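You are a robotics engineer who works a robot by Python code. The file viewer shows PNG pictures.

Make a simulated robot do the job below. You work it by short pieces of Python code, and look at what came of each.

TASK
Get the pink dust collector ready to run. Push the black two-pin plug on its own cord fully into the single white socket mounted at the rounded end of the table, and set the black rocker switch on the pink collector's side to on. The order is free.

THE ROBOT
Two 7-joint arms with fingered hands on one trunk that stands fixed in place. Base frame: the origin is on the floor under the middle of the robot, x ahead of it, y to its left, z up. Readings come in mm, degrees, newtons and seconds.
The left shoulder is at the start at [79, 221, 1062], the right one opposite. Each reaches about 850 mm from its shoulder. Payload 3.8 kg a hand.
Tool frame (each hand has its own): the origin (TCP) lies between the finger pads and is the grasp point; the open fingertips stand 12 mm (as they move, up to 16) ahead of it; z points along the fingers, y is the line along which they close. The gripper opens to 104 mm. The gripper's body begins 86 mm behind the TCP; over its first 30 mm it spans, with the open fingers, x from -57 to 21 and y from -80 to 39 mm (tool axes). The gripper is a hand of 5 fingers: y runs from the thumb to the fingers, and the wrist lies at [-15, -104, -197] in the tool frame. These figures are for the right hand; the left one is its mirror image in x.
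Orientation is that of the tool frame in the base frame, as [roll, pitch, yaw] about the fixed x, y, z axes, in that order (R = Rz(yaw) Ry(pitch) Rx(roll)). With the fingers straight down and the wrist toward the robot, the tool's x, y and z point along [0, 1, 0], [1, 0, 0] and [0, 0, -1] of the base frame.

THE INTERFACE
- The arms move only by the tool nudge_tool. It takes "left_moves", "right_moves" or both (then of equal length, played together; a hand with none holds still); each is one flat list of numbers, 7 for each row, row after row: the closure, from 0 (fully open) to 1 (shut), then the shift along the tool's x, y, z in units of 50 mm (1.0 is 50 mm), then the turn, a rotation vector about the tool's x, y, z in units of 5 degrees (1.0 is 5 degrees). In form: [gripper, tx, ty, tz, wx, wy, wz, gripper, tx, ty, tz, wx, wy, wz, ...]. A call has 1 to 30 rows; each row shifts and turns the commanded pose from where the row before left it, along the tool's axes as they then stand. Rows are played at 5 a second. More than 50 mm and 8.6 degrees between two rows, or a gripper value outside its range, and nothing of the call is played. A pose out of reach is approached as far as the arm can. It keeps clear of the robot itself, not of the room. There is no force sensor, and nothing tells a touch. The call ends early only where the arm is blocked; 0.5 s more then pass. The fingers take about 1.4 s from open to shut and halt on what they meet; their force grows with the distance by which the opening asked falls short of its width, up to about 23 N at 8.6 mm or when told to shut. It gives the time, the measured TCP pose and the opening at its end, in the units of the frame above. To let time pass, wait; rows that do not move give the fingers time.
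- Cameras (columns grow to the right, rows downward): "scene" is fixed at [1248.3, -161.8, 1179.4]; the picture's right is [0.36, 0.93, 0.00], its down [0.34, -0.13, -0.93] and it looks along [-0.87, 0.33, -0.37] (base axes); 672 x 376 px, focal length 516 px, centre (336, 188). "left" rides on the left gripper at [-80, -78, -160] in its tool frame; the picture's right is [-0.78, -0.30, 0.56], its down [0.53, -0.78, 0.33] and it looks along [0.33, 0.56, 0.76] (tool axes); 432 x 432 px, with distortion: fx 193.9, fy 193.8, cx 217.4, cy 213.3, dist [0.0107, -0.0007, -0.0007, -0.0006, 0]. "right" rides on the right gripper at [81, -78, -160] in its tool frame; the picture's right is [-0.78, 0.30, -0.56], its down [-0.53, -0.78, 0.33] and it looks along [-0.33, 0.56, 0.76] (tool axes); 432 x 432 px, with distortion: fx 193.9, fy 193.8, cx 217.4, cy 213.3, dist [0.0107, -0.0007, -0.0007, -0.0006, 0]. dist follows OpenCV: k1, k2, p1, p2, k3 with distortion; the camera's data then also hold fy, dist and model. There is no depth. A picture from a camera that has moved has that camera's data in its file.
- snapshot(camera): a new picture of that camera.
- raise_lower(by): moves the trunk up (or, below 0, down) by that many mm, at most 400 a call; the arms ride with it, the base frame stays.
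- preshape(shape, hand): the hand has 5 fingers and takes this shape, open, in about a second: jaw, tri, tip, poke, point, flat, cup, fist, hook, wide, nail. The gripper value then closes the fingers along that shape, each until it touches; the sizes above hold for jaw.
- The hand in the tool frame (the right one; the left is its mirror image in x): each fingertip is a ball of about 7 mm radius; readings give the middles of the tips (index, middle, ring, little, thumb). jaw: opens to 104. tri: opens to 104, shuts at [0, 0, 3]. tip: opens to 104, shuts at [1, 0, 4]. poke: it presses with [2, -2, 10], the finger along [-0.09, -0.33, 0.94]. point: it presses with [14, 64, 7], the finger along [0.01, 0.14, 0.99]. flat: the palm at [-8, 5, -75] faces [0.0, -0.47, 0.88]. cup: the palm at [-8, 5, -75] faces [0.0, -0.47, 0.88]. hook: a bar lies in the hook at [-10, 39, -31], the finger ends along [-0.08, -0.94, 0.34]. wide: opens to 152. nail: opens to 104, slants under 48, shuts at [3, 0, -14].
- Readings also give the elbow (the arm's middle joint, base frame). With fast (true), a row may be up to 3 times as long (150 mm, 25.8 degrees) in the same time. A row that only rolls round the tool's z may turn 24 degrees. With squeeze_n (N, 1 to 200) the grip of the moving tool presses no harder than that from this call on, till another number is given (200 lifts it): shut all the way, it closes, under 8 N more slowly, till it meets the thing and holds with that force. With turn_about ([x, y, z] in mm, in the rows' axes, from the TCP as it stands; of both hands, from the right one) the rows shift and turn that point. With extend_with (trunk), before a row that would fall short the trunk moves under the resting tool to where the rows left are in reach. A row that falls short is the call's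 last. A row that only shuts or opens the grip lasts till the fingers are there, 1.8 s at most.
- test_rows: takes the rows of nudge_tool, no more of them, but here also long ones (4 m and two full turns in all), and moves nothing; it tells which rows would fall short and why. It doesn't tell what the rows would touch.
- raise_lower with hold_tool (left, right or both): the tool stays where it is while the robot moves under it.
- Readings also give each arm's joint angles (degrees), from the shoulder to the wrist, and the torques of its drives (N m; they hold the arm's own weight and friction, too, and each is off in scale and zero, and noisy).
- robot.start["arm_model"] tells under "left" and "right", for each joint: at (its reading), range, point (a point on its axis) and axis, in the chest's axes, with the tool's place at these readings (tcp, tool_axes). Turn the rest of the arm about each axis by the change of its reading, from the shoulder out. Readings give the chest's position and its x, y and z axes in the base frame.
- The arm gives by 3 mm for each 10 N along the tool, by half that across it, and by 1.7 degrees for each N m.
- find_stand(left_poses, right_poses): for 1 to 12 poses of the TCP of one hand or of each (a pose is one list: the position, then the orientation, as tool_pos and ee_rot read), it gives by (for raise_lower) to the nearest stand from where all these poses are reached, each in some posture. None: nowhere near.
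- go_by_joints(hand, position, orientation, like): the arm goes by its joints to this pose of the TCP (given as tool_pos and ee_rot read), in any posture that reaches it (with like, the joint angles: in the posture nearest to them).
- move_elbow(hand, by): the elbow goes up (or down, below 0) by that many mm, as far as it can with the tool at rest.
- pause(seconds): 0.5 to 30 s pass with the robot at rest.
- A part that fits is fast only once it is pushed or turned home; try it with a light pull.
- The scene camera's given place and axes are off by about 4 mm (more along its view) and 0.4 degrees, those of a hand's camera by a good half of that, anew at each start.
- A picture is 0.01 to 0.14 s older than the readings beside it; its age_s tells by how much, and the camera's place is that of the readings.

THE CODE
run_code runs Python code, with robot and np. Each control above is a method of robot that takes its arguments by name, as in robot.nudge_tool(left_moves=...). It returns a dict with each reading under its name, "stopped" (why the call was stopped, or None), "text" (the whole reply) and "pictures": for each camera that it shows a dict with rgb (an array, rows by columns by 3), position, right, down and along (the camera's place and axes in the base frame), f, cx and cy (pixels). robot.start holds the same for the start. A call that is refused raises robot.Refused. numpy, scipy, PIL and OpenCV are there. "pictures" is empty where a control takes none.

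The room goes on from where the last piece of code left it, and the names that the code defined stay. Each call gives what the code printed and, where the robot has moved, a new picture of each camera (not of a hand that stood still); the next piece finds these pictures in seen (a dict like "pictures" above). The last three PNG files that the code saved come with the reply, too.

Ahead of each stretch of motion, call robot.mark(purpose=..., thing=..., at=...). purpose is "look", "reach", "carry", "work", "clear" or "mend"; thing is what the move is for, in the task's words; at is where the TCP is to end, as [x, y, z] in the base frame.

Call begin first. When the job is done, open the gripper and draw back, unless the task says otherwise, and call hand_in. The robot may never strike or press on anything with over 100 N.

Request:
begin()

```text
The code runs in /workdir/runs/start0.
t: 0.0
left_tool_pos: [489.9, 343.5, 1015.6]
left_ee_rot: [-179.9, -0.1, 90.0]
left_opening: 103.7
left_shape: jaw
left_fingertips: [[-5.2, 57.2, 3.2], [11.1, 58.6, 4.8], [27.9, 59.6, 0.3], [43.3, 56.9, -18.8], [0.3, -59.2, 1.9]]
left_joint angles: [54.6, 53.0, 2.7, 118.7, 58.9, -112.1, 22.8]
left_joint torques: [9.77, 5.48, 4.14, 0.89, -0.23, 0.61, -0.07]
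left_elbow: [214.0, 455.5, 947.4]
right_tool_pos: [419.6, -94.4, 1045.2]
right_ee_rot: [180.0, 0.0, 90.0]
right_opening: 103.6
right_shape: jaw
right_fingertips: [[6.5, 57.8, 2.9], [-11.5, 58.5, 3.2], [-28.0, 59.1, 0.2], [-42.7, 56.8, -19.2], [0.7, -58.9, 1.6]]
right_joint angles: [103.6, 40.7, -52.4, 129.7, 74.3, -115.2, 76.2]
right_joint torques: [8.09, 0.39, 4.67, -1.62, -0.33, 0.1, 0.11]
right_elbow: [312.2, -393.3, 1079.0]
trunk travel left (down, up): [-150.0, 306.0]
chest position: [40.8, -1.0, 1071.4]
chest axes: [[0.97, 0.0, -0.243], [0.0, 1.0, -0.0001], [0.243, 0.0001, 0.97]]
at 0 s; pictures: scene, right, left
```

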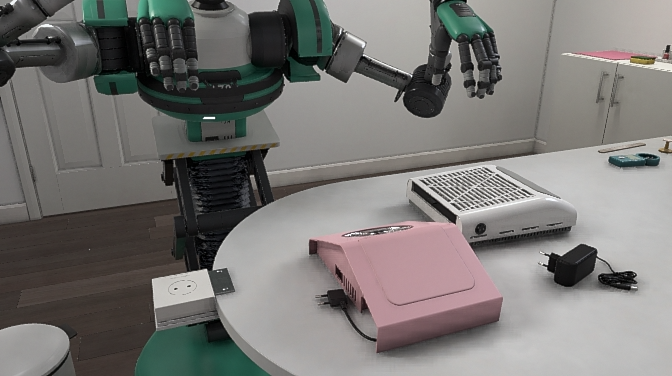

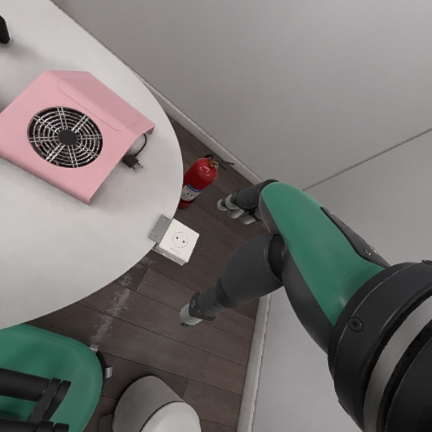

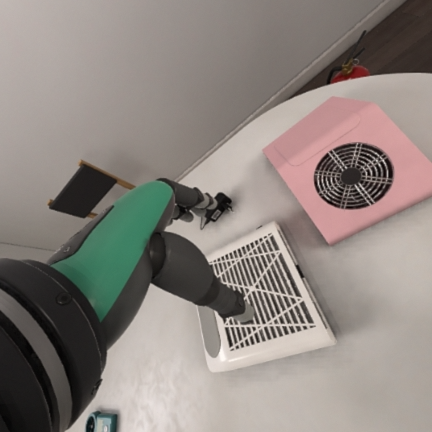

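```python
import numpy as np, cv2, json
from PIL import Image
S=robot.start
print(S.keys())
for k,v in S['pictures'].items():
    print(k,{a:(np.round(b,4).tolist() if a not in('rgb','model') else (b.shape if a=='rgb' else b)) for a,b in v.items()})
print(json.dumps(S['arm_model'],default=str))
def crop(p,x0,y0,x1,y1,s,name,grid=10,gamma=1.0):
    im=p['rgb'][y0:y1,x0:x1]
    if gamma!=1.0: im=(255*(im/255.)**gamma).astype(np.uint8)
    im=cv2.resize(im,None,fx=s,fy=s,interpolation=cv2.INTER_CUBIC).copy()
    if grid:
        for x in range((x0//grid+1)*grid,x1,grid):
            X=int((x-x0+0.5)*s); cv2.line(im,(X,0),(X,8),(255,255,0),1); cv2.putText(im,str(x),(X-12,20),cv2.FONT_HERSHEY_SIMPLEX,0.38,(255,255,0),1)
        for y in range((y0//grid+1)*grid,y1,grid):
            Y=int((y-y0+0.5)*s); cv2.line(im,(0,Y),(8,Y),(255,255,0),1); cv2.putText(im,str(y),(10,Y+4),cv2.FONT_HERSHEY_SIMPLEX,0.38,(255,255,0),1)
    Image.fromarray(im).save(name)
P0=S['pictures']
crop(P0['scene'],295,215,425,365,7,'a.png',gamma=0.7)
crop(P0['scene'],140,250,250,345,9,'b.png')
crop(P0['right'],80,110,220,280,6,'c.png',gamma=0.8)
```

```text
dict_keys(['stopped', 'text', 't', 'left_tool_pos', 'left_ee_rot', 'left_opening', 'left_shape', 'left_fingertips', 'left_joint angles', 'left_joint torques', 'left_elbow', 'right_tool_pos', 'right_ee_rot', 'right_opening', 'right_shape', 'right_fingertips', 'right_joint angles', 'right_joint torques', 'right_elbow', 'trunk travel left (down, up)', 'chest position', 'chest axes', 'pictures', 'arm_model'])
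scene {'position': [1248.3, -161.8, 1179.4], 'right': [0.3566, 0.9343, 0.0], 'down': [0.3431, -0.1309, -0.9301], 'along': [-0.869, 0.3317, -0.3672], 'f': 516.5, 'cx': 336.0, 'cy': 188.0, 'age_s': 0.036, 'rgb': (376, 672, 3)}
right {'position': [343.8, -12.7, 1206.2], 'right': [0.2971, -0.7754, 0.5572], 'down': [-0.7757, -0.5363, -0.3326], 'along': [0.5568, -0.3334, -0.7608], 'f': 193.9, 'cx': 217.4, 'cy': 213.3, 'fy': 193.8, 'dist': [0.0107, -0.0007, -0.0007, -0.0006, 0.0], 'model': 'radial', 'age_s': 0.047, 'rgb': (432, 432, 3)}
left {'position': [412.1, 263.5, 1175.0], 'right': [-0.2959, -0.7767, -0.556], 'down': [-0.7773, 0.5342, -0.3325], 'along': [0.5552, 0.3337, -0.7618], 'f': 193.9, 'cx': 217.4, 'cy': 213.3, 'fy': 193.8, 'dist': [0.0107, -0.0007, -0.0007, -0.0006, 0.0], 'model': 'radial', 'age_s': 0.048, 'rgb': (432, 432, 3)}
{"left": {"at": [54.56, 53.02, 2.74, 118.72, 58.91, -112.1, 22.79], "range": [[-66.0, 170.0], [-23.0, 147.0], [-147.0, 147.0], [2.0, 144.0], [-164.0, 164.0], [-115.0, 115.0], [-172.0, 172.0]], "point": [[39.6, 152.0, 0.2], [39.6, 221.0, 0.2], [82.6, 291.0, -30.3], [199.0, 455.2, -76.9], [245.2, 438.7, 20.5], [299.8, 358.7, 221.4], [342.6, 358.7, 186.8]], "axis": [[0.0, -1.0, -0.0001], [0.5797, 0.0, 0.8149], [-0.4902, -0.7988, 0.3487], [0.6779, -0.6009, -0.4236], [-0.245, 0.3586, -0.9008], [-0.2436, -0.922, -0.3009], [-0.7773, 0.0001, 0.6291]], "slides": [false, false, false, false, false, false, false], "tcp": [448.9, 343.6, 55.3], "tool_axes": [[-0.0001, 1.0, -0.0003], [0.9702, 0.0002, 0.2422], [0.2422, -0.0002, -0.9702]]}, "right": {"at": [103.64, 40.71, -52.43, 129.72, 74.26, -115.17, 76.18], "range": [[-66.0, 170.0], [-23.0, 147.0], [-147.0, 147.0], [2.0, 144.0], [-164.0, 164.0], [-115.0, 115.0], [-172.0, 172.0]], "point": [[39.6, -152.1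, 0.2], [39.6, -221.2, 0.2], [104.2, -278.3, 15.9], [265.3, -393.9, 73.6], [268.4, -305.1, 136.8], [225.0, -109.1, 233.9], [267.7, -109.1, 199.3]], "axis": [[0.0, -1.0, -0.0001], [0.236, 0.0001, -0.9717], [0.7366, -0.6523, 0.1789], [-0.5735, -0.4622, 0.6764], [-0.1949, 0.8789, 0.4353], [0.6102, -0.2388, 0.7554], [0.7779, -0.0001, -0.6284]], "slides": [false, false, false, false, false, false, false], "tcp": [374.2, -94.1, 68.0], "tool_axes": [[0.0001, 1.0, -0.0001], [0.97, 0.0, 0.2431], [0.2431, -0.0001, -0.97]]}}
at 0 s; pictures: a.png, b.png, c.png
```

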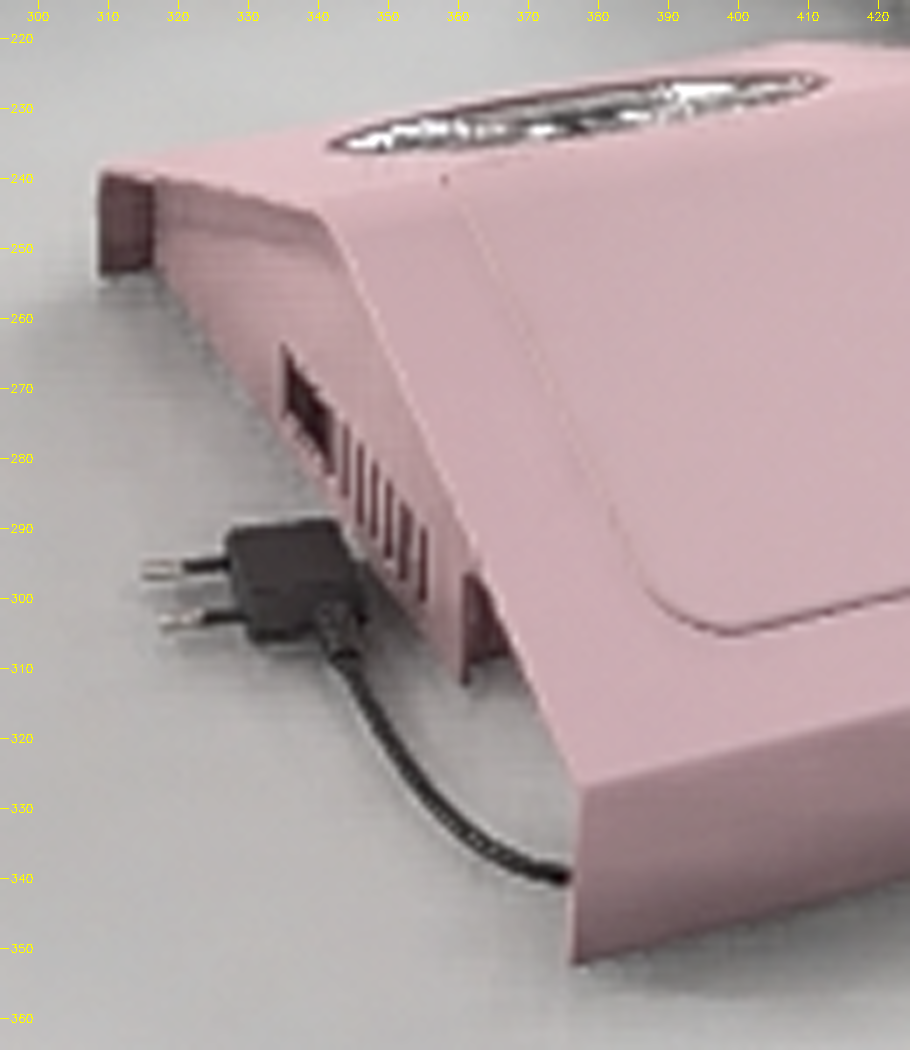

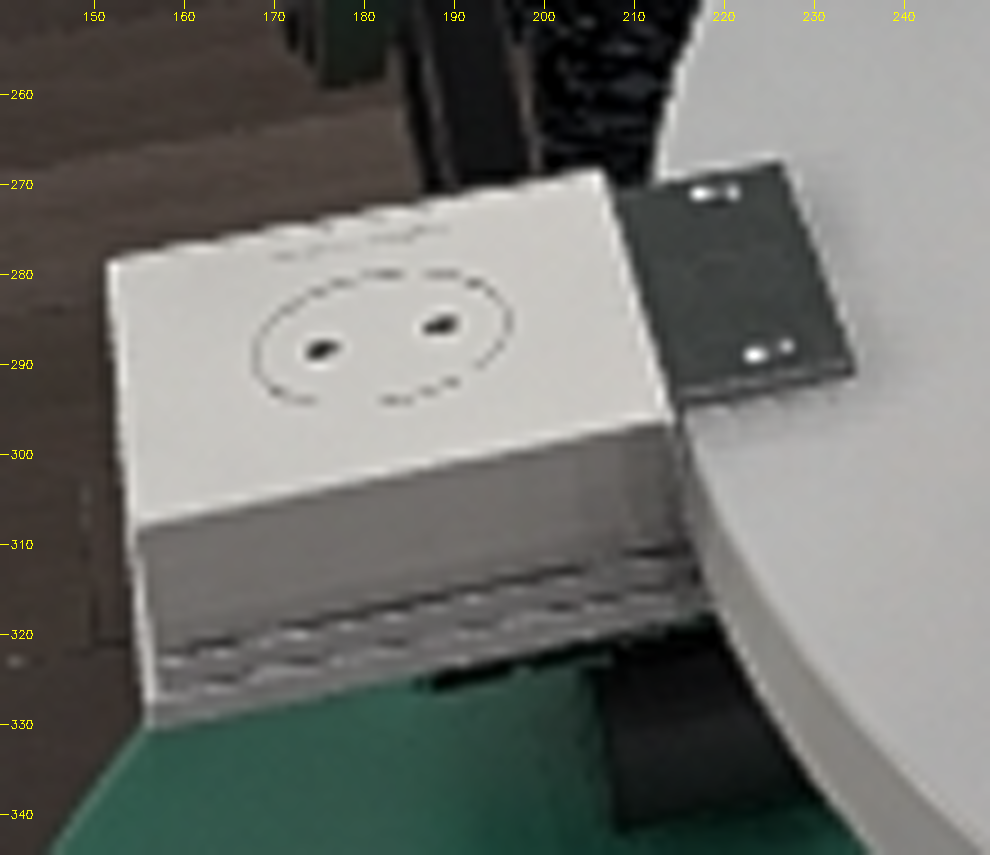

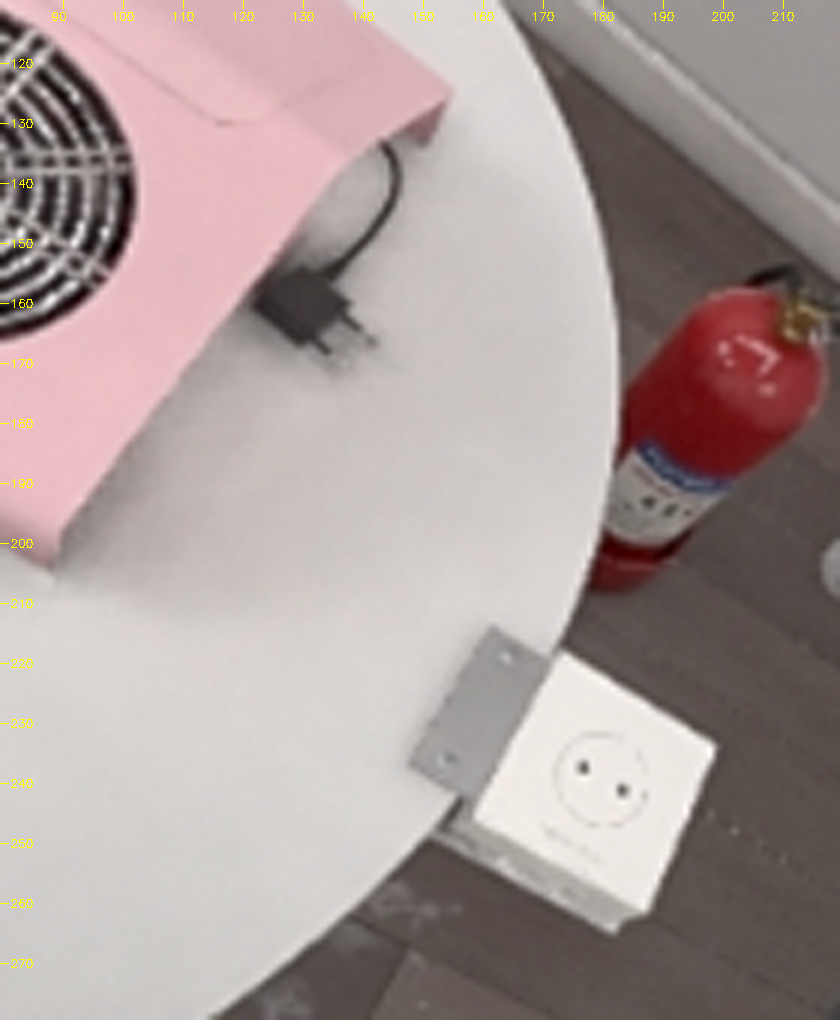

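```python
from scipy.spatial.transform import Rotation as Rot
np.set_printoptions(precision=2,suppress=True,linewidth=160)
def camR(p):
    R=np.array([p['right'],p['down'],p['along']],float).T
    u,s,vt=np.linalg.svd(R); return u@vt
def KD(p):
    K=np.array([[p['f'],0,p['cx']],[0,p.get('fy',p['f']),p['cy']],[0,0,1.]]); D=np.array(p.get('dist',[0]*5),float); return K,D
def ray(p,u,v):
    K,D=KD(p); x=cv2.undistortPoints(np.array([[[u,v]]],float),K,D)[0,0]
    d=camR(p)@np.array([x[0],x[1],1]); return np.array(p['position'],float),d/np.linalg.norm(d)
def proj(p,X):
    K,D=KD(p); X=np.atleast_2d(np.array(X,float)); Xc=(X-np.array(p['position']))@camR(p)
    return cv2.projectPoints(Xc.reshape(-1,1,3),np.zeros(3),np.zeros(3),K,D)[0].reshape(-1,2)
def tri(*obs):
    A=np.zeros((3,3));b=np.zeros(3)
    for p,u,v in obs:
        o,d=ray(p,u,v);M=np.eye(3)-np.outer(d,d);A+=M;b+=M@o
    X=np.linalg.solve(A,b)
    return X,[np.round(proj(p,X)[0]-[u,v],1).tolist() for p,u,v in obs]
def onz(p,u,v,z):
    o,d=ray(p,u,v); return o+d*(z-o[2])/d[2]
sc,rc,lc=P0['scene'],P0['right'],P0['left']
pts={'hole1':((188.5,285.7),(176.7,237.3)),'hole2':((175.3,288.3),(183.2,241.1)),
'sockA':((206.5,268.3),(158.5,245.5)),'sockB':((151.3,278.3),(187.5,261.5)),'sockC':((154.3,308),(199,233.8)),'sockD':((214.3,296.3),(173,217.7)),
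'plate1':((226.5,267.5),(147.5,237)),'plate2':((234.5,290),(161.5,213.8)),
'pinA':((315,296.2),(137.2,170.5)),'pinB':((317.5,303.5),(142.3,167)),
'colFT':((377.7,327),(155,124.7)),'colFB':((376.5,352),(151,133.7)),'colNT':((309,239.3),(87,201)),'colNB':((309,254),(88,204.5)),'ridge':((340.5,245),(137,136)),
'plug1':((326.7,290),(129.5,167)),'plug2':((342.5,288.7),(121.5,160)),}
for k,(a,b) in pts.items(): print(k,*tri((sc,*a),(rc,*b)))
crop(lc,250,80,432,260,5,'a.png')
crop(rc,0,50,180,230,5,'b.png')
crop(sc,310,250,375,320,14,'c.png',gamma=0.55,grid=5)
```

```text
hole1 [ 539.68 -129.89  754.38] [[0.4, 0.0], [0.2, 0.1]]
hole2 [ 539.74 -149.41  754.27] [[0.2, 0.0], [0.1, 0.1]]
sockA [498.46 -98.17 755.4 ] [[-0.2, -0.0], [-0.1, -0.1]]
sockB [ 498.28 -181.72  754.93] [[0.2, 0.0], [0.1, 0.1]]
sockC [ 581.6  -181.54  754.15] [[0.2, 0.0], [0.1, 0.0]]
sockD [581.65 -97.9  753.92] [[0.2, -0.0], [0.1, 0.1]]
plate1 [504.22 -67.02 753.53] [[0.1, -0.0], [0.0, 0.0]]
plate2 [574.29 -67.38 753.26] [[-0.1, 0.0], [-0.0, -0.0]]
pinA [639.48  38.09 757.79] [[0.1, -0.0], [0.0, 0.0]]
pinB [657.71  34.81 757.35] [[-0.5, 0.1], [-0.2, -0.2]]
colFT [775.65  72.35 788.93] [[-0.7, 0.3], [-0.2, -0.3]]
colFB [775.53  72.01 751.38] [[-0.6, 0.3], [-0.2, -0.3]]
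colNT [501.17  73.03 776.89] [[-0.8, 0.2], [-0.6, -0.5]]
colNB [504.93  71.81 751.06] [[-0.5, 0.1], [-0.3, -0.3]]
ridge [656.75  71.04 843.82] [[0.3, -0.1], [0.1, 0.2]]
plug1 [634.12  57.09 760.35] [[-0.6, 0.2], [-0.3, -0.3]]
plug2 [638.53  80.38 759.87] [[-0.5, 0.2], [-0.3, -0.3]]
at 0 s; pictures: a.png, b.png, c.png
```

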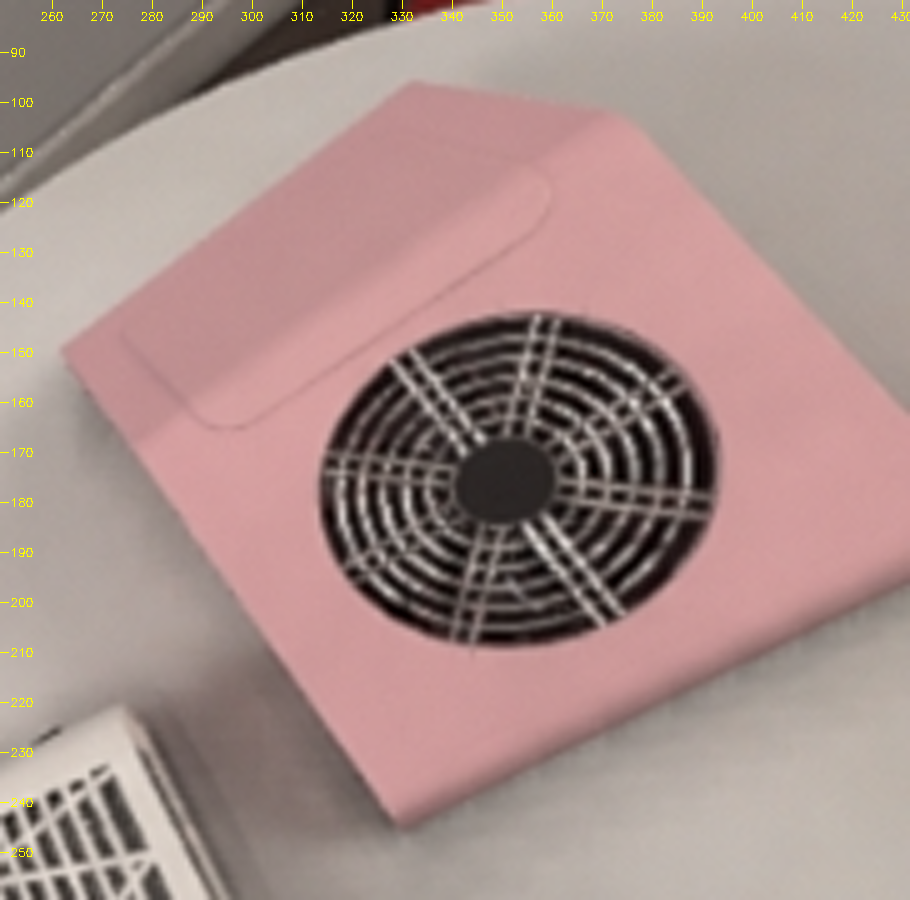

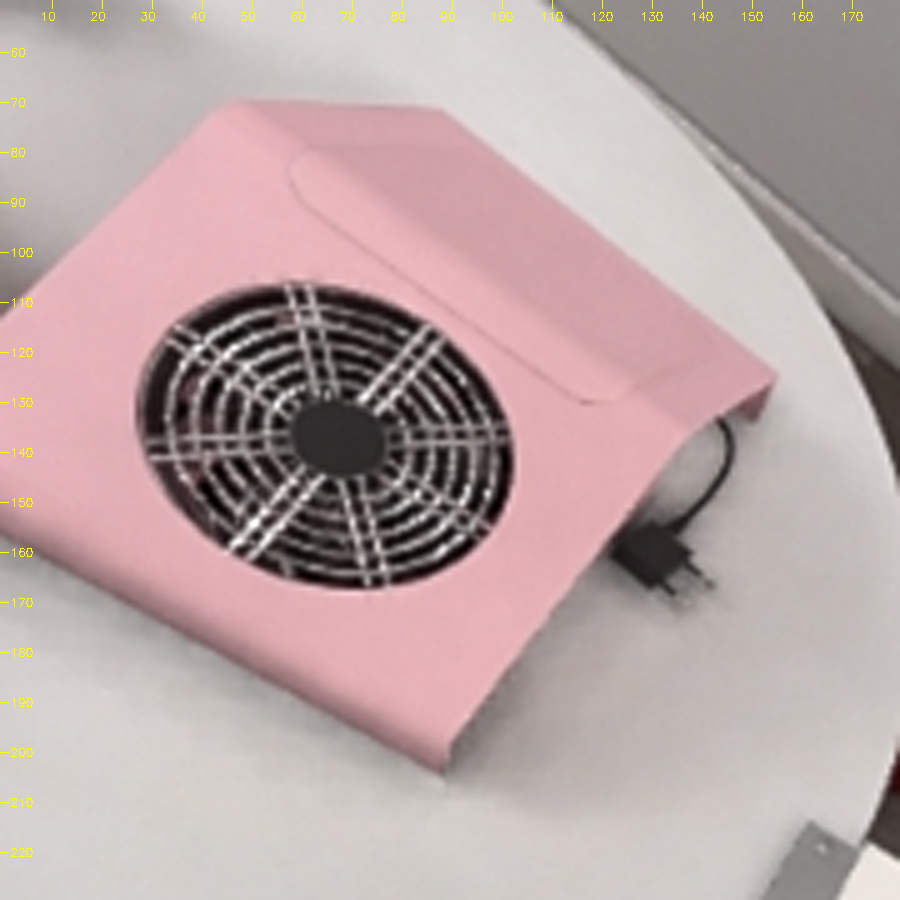

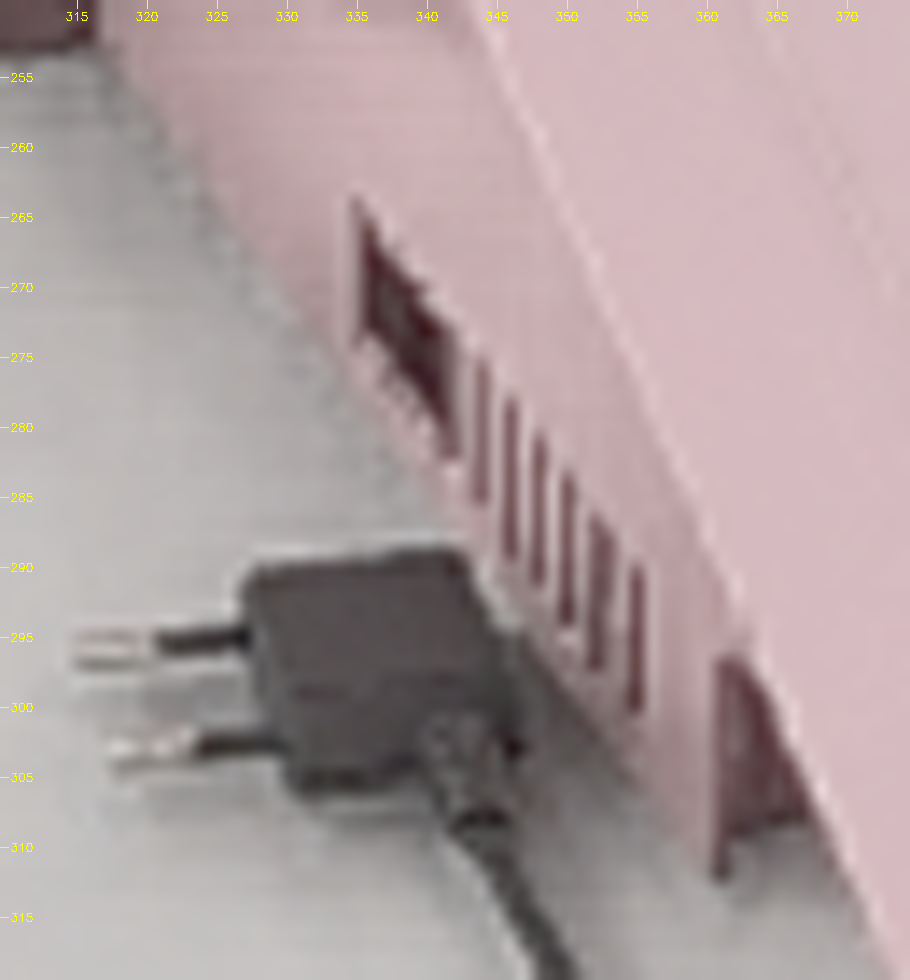

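```python
def ony(p,u,v,y):
    o,d=ray(p,u,v); return o+d*(y-o[1])/d[1]
print('wall bottom',onz(sc,360.7,312.5,750.5),onz(sc,317,252.5,750.5),onz(sc,335,277.5,750.5))
for y in (86,88,90):
    print(y,[ony(sc,*q,y) for q in [(335.3,265),(335.3,273.5),(341.8,274.5),(341.8,282.3)]])
print('roof edge',[ony(sc,*q,72) for q in [(309,239.3),(320,240.5),(330,242.5),(340.5,245),(345,253),(361,293),(377.7,327)]])
E=[onz(sc,*q,750.5)[:2] for q in [(217.3,250),(212.5,268),(216,298),(226,322),(245,344),(275,366),(232,229),(260,209),(300,193),(350,181),(420,170)]]
print(np.array(E))
print('cord',np.array([onz(sc,*q,753) for q in [(344,309),(348,316.5),(355,327.5),(362,334.5),(370,338.7),(376,340)]]))
print('cordR',np.array([onz(rc,*q,753) for q in [(135,155.5),(141,150),(145,143),(145.5,138),(143.5,133.5)]]))
crop(sc,110,0,230,110,8,'a.png',gamma=0.6)
crop(sc,410,0,520,120,8,'b.png',gamma=0.6)
crop(rc,170,160,432,432,4,'c.png',gamma=0.6,grid=20)
```

```text
wall bottom [690.45  88.25 750.5 ] [503.61  87.5  750.5 ] [590.63  87.55 750.5 ]
86 [array([596.06,  86.  , 776.19]), array([596.04,  86.  , 761.09]), array([623.46,  86.  , 774.73]), array([623.61,  86.  , 761.28])]
88 [array([590.8 ,  88.  , 772.94]), array([590.78,  88.  , 757.72]), array([618.42,  88.  , 771.46]), array([618.57,  88.  , 757.9 ])]
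90 [array([585.53,  90.  , 769.68]), array([585.51,  90.  , 754.34]), array([613.37,  90.  , 768.19]), array([613.53,  90.  , 754.53])]
roof edge [array([508.75,  72.  , 781.19]), array([565.59,  72.  , 806.4 ]), array([610.96,  72.  , 825.02]), array([653.32,  72.  , 841.78]), array([670.23,  72.  , 837.84]), array([726.37,  72.  , 808.1 ]), array([778.12,  72.  , 791.16])]
[[433.49 -71.11]
 [492.39 -87.97]
 [581.59 -95.99]
 [645.04 -92.2 ]
 [700.26 -77.4 ]
 [753.86 -51.9 ]
 [359.92 -32.3 ]
 [287.32  38.22]
 [233.09 140.65]
 [203.32 272.15]
 [194.03 463.61]]
cord [[677.63  68.11 753.  ]
 [696.02  66.72 753.  ]
 [722.08  66.21 753.  ]
 [739.    69.01 753.  ]
 [750.58  75.23 753.  ]
 [755.73  81.36 753.  ]]
cordR [[677.63  65.03 753.  ]
 [703.99  62.88 753.  ]
 [732.12  66.73 753.  ]
 [747.93  74.   753.  ]
 [756.92  85.15 753.  ]]
at 0 s; pictures: a.png, b.png, c.png
```

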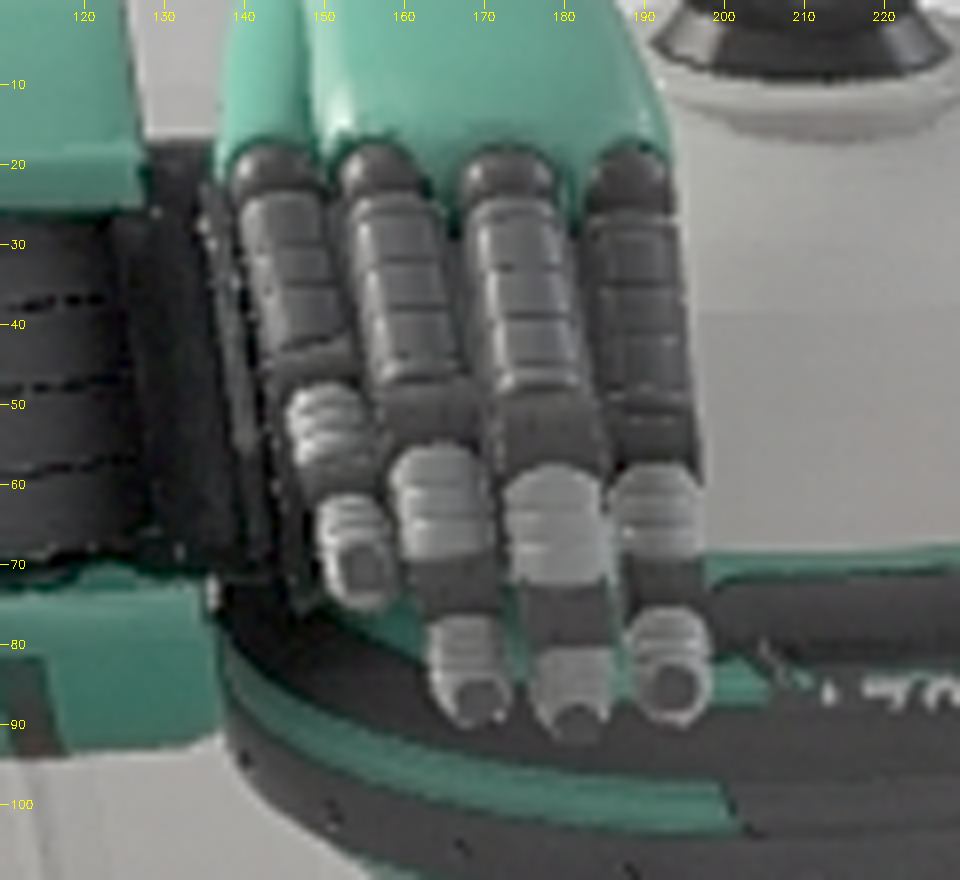

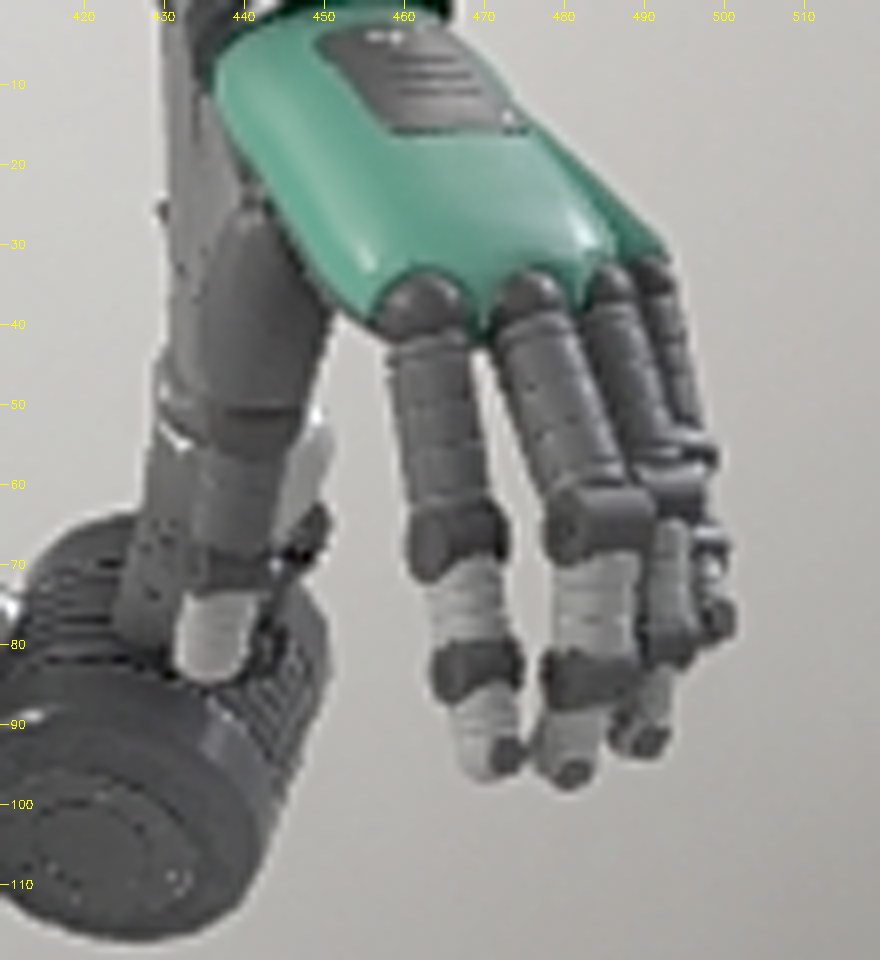

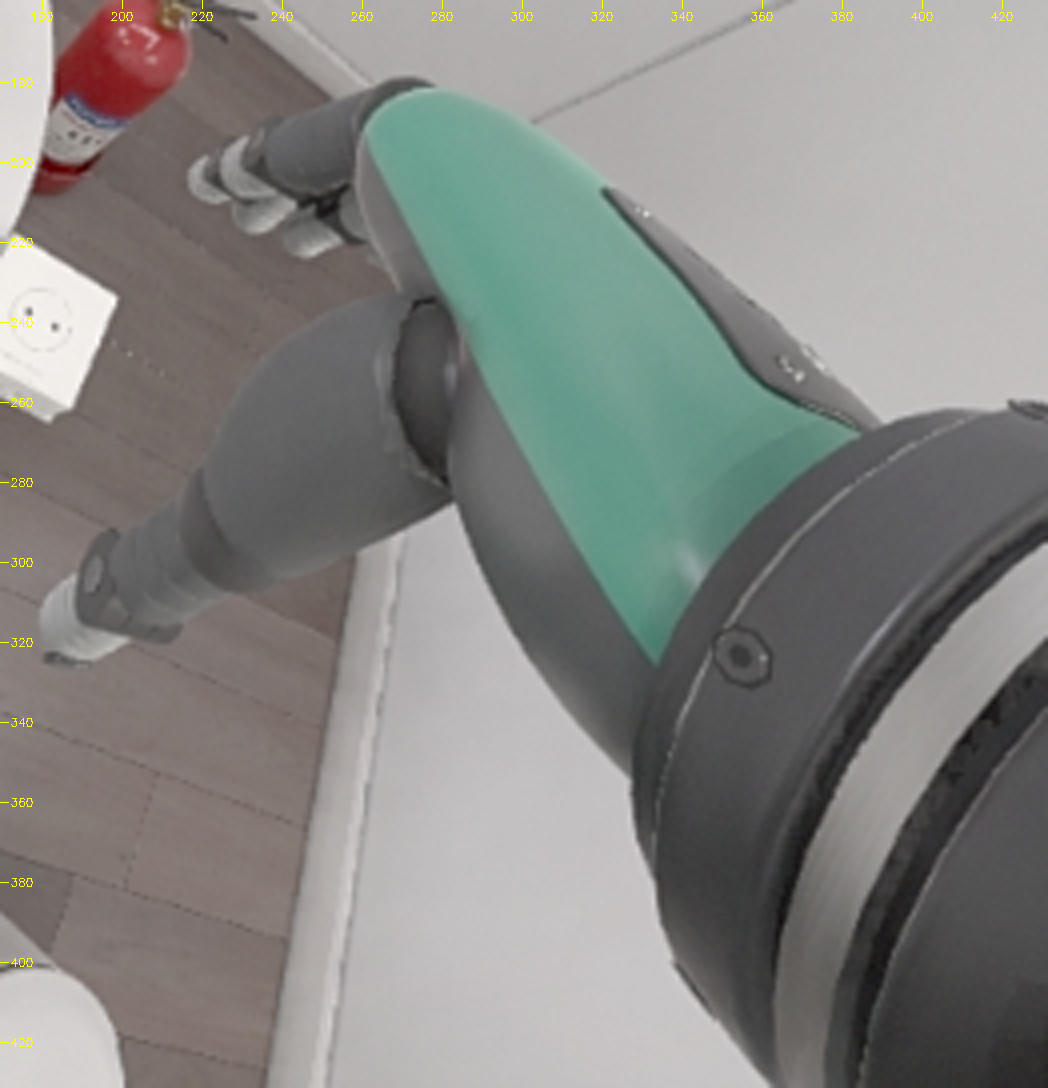

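```python
def Rrpy(r): return Rot.from_euler('xyz',r,degrees=True).as_matrix()
def rpy(R): return Rot.from_matrix(R).as_euler('xyz',degrees=True)
def pose(st,h): return np.array(st[h+'_tool_pos'],float),Rrpy(st[h+'_ee_rot'])
def in_tool(p,st,h,mirror=False):
    t,R=pose(st,h); return t,R
def tri_rays(rs):
    A=np.zeros((3,3));b=np.zeros(3)
    for o,d in rs:
        M=np.eye(3)-np.outer(d,d);A+=M;b+=M@o
    X=np.linalg.solve(A,b); return X,[round(float(np.linalg.norm(np.cross(X-o,d))),1) for o,d in rs]
def tray(p,u,v,st,h):
    t,R=pose(st,h);o,d=ray(p,u,v);o=R.T@(o-t);d=R.T@d
    if h=='left': o=o*[-1,1,1];d=d*[-1,1,1]
    return o,d
J={'iMCP':((188.5,22),(462,38)),'mMCP':((173,22),(475.5,37)),'rMCP':((157,21.5),(485,35.5)),'lMCP':((144,21.5),(490,34.5)),
'iPIP':((190.5,54),(466.5,66.5)),'mPIP':((177.5,53),(484.5,64.5)),'rPIP':((162.5,51),(492,59)),'lPIP':((148,46),(495,55)),
'iDIP':((192.5,73),(469,83)),'mDIP':((180,76),(483,84.5)),'itip':((193,85),(470.5,93)),'mtip':((181,88),(480.5,94))}
for k,(a,b) in J.items(): print(k,*tri_rays([tray(sc,*a,S,'right'),tray(sc,*b,S,'left')]))
for k,(a,b) in {'tMCP':((222,295),(440,51)),'tIP':((203,309),(438,70.5)),'ttip':((188,315),(436,80)),'tCMC':((280,256),(443,26))}.items(): print(k,*tri_rays([tray(rc,*a,S,'right'),tray(sc,*b,S,'left')]))
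AM=S['arm_model']
def fk(h,q,st):
    m=AM[h];R=np.eye(3);t=np.zeros(3);pts=[]
    for i in range(7):
        a=np.array(m['axis'][i]);a=a/np.linalg.norm(a);p=np.array(m['point'][i])
        pts.append(R@p+t)
        Ri=Rot.from_rotvec(a*np.radians(q[i]-m['at'][i])).as_matrix()
        t=R@(p-Ri@p)+t;R=R@Ri
    C=np.array(st['chest axes']).T;c=np.array(st['chest position'])
    return C@(R@np.array(m['tcp'])+t)+c, C@R@np.array(m['tool_axes']).T, np.array(pts)@C.T+c
for h in('left','right'):
    t,R,p=fk(h,S[h+'_joint angles'],S);print(t,rpy(R));print(p)
    t0,R0=pose(S,h);print((p-t0)@R0)
```

```text
iMCP [ 11.61  30.15 -83.73] [0.0, 0.0]
mMCP [-10.07  35.47 -84.77] [0.2, 0.2]
rMCP [-31.2   31.14 -85.84] [0.4, 0.4]
lMCP [-48.13  21.31 -85.83] [0.6, 0.6]
iPIP [  8.48  44.92 -40.85] [0.1, 0.1]
mPIP [-10.78  65.12 -45.53] [0.1, 0.1]
rPIP [-29.98  57.3  -50.15] [2.0, 2.0]
lPIP [-47.56  40.87 -54.76] [0.9, 0.9]
iDIP [  7.63  54.63 -15.71] [0.2, 0.2]
mDIP [-10.91  66.41 -14.21] [0.1, 0.1]
itip [ 6.16 59.19  0.13] [0.6, 0.6]
mtip [-11.1   62.27   2.59] [0.8, 0.8]
tMCP [  7.24 -44.96 -52.83] [3.7, 3.7]
tIP [  1.17 -52.89 -19.21] [1.1, 1.1]
ttip [  1.63 -58.28  -1.15] [2.1, 2.1]
tCMC [ 12.34 -28.26 -97.39] [0.8, 0.8]
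[ 489.8   342.47 1015.95] [-179.95    0.03   90.01]
[[  79.26  151.   1061.96]
 [  79.26  220.   1061.95]
 [ 113.6   289.98 1021.91]
 [ 215.29  454.12  948.43]
 [ 283.77  437.62 1031.68]
 [ 385.54  357.64 1213.3 ]
 [ 418.64  357.62 1169.34]]
[[-192.42 -410.72  -45.98]
 [-123.42 -410.72  -45.85]
 [ -53.51 -376.31   -5.75]
 [ 110.5  -274.49   67.85]
 [  94.15 -206.16  -15.55]
 [  14.48 -104.71 -197.49]
 [  14.39  -71.53 -153.59]]
[ 420.21  -95.13 1046.31] [-179.93   -0.     89.98]
[[  79.26 -153.1  1061.99]
 [  79.26 -222.2  1061.99]
 [ 145.75 -279.29 1061.48]
 [ 316.06 -394.86 1078.21]
 [ 334.47 -306.09 1138.79]
 [ 316.04 -110.13 1243.62]
 [ 348.99 -110.13 1199.64]]
[[ -58.7  -340.34  -16.79]
 [-127.8  -340.34  -16.79]
 [-184.89 -273.85  -16.28]
 [-300.46 -103.54  -33.01]
 [-211.69  -85.13  -93.59]
 [ -15.73 -103.56 -198.42]
 [ -15.73  -70.61 -154.44]]
at 0 s; pictures: none, as the robot has not moved
```

```python
from scipy.spatial.transform import Slerp
CMD={h:pose(S,h) for h in('left','right')}
CMD['left']=(CMD['left'][0],Rrpy([180,0,90]));CMD['right']=(CMD['right'][0],Rrpy([180,0,90]))
GR={'left':0.,'right':0.}
def show(r,hs=('left','right')):
    print('t',r.get('t'),'stopped',r['stopped'])
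    for h in hs:
        if h+'_tool_pos' not in r: continue
        t,R=pose(r,h)
        print(h,t,r[h+'_ee_rot'],'open',r[h+'_opening'],'err',t-CMD[h][0],np.degrees(Rot.from_matrix(R@CMD[h][1].T).as_rotvec()))
        print('   tips',r[h+'_fingertips'],'\n   q',r[h+'_joint angles'],'tau',r[h+'_joint torques'],'elbow',r[h+'_elbow'])
    print('chest',r.get('chest position'))
robot.mark(purpose='reach',thing='black rocker switch on the pink collector',at=[600,45,795])
st=robot.preshape(shape='poke',hand='right')
show(st); print(st['text'])
a=robot.snapshot(camera='scene');b=robot.snapshot(camera='right')
print(a.keys())
crop(a['pictures']['scene'],110,0,230,110,8,'a.png',gamma=0.6)
crop(b['pictures']['right'],140,160,340,360,5,'b.png',gamma=0.6,grid=20)
```

```text
t 1.6 stopped None
left [ 489.9  343.4 1015.6] [-179.9, -0.1, 90.0] open 103.7 err [ 0.  -0.1  0. ] [0.1 0.1 0. ]
   tips [[-5.2, 57.2, 3.2], [11.1, 58.6, 4.8], [27.9, 59.6, 0.3], [43.3, 56.9, -18.8], [0.3, -59.2, 1.9]] 
   q [54.6, 53.0, 2.7, 118.7, 58.9, -112.1, 22.8] tau [9.38, 5.28, 4.21, 1.0, -0.17, 0.56, -0.02] elbow [214.0, 455.5, 947.4]
right [ 419.5  -94.4 1045.2] [180.0, 0.0, 90.0] open 0.0 err [-0.1  0.   0. ] [0. 0. 0.]
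   tips [[1.4, 6.6, 4.4], [-9.7, -4.0, -45.2], [-25.3, -6.8, -51.3], [-38.3, -8.8, -57.0], [11.5, 1.4, -38.0]] 
   q [103.6, 40.7, -52.4, 129.7, 74.3, -115.2, 76.2] tau [8.43, 0.9, 4.88, -1.97, -0.31, 0.05, -0.01] elbow [312.2, -393.3, 1079.0]
chest [40.7, -1.1, 1071.5]
t: 1.6
left_tool_pos: [489.9, 343.4, 1015.6]
left_ee_rot: [-179.9, -0.1, 90.0]
left_opening: 103.7
left_shape: jaw
left_fingertips: [[-5.2, 57.2, 3.2], [11.1, 58.6, 4.8], [27.9, 59.6, 0.3], [43.3, 56.9, -18.8], [0.3, -59.2, 1.9]]
left_joint angles: [54.6, 53.0, 2.7, 118.7, 58.9, -112.1, 22.8]
left_joint torques: [9.38, 5.28, 4.21, 1.0, -0.17, 0.56, -0.02]
left_elbow: [214.0, 455.5, 947.4]
right_tool_pos: [419.5, -94.4, 1045.2]
right_ee_rot: [180.0, 0.0, 90.0]
right_opening: 0.0
right_shape: poke
right_fingertips: [[1.4, 6.6, 4.4], [-9.7, -4.0, -45.2], [-25.3, -6.8, -51.3], [-38.3, -8.8, -57.0], [11.5, 1.4, -38.0]]
right_joint angles: [103.6, 40.7, -52.4, 129.7, 74.3, -115.2, 76.2]
right_joint torques: [8.43, 0.9, 4.88, -1.97, -0.31, 0.05, -0.01]
right_elbow: [312.2, -393.3, 1079.0]
trunk travel left (down, up): [-150.0, 306.0]
chest position: [40.7, -1.1, 1071.5]
chest axes: [[0.97, 0.0, -0.2429], [0.0, 1.0, 0.0], [0.2429, 0.0, 0.97]]
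dict_keys(['stopped', 'text', 'taken', 'pictures'])
at 2 s; pictures: scene, right, a.png, b.png
```

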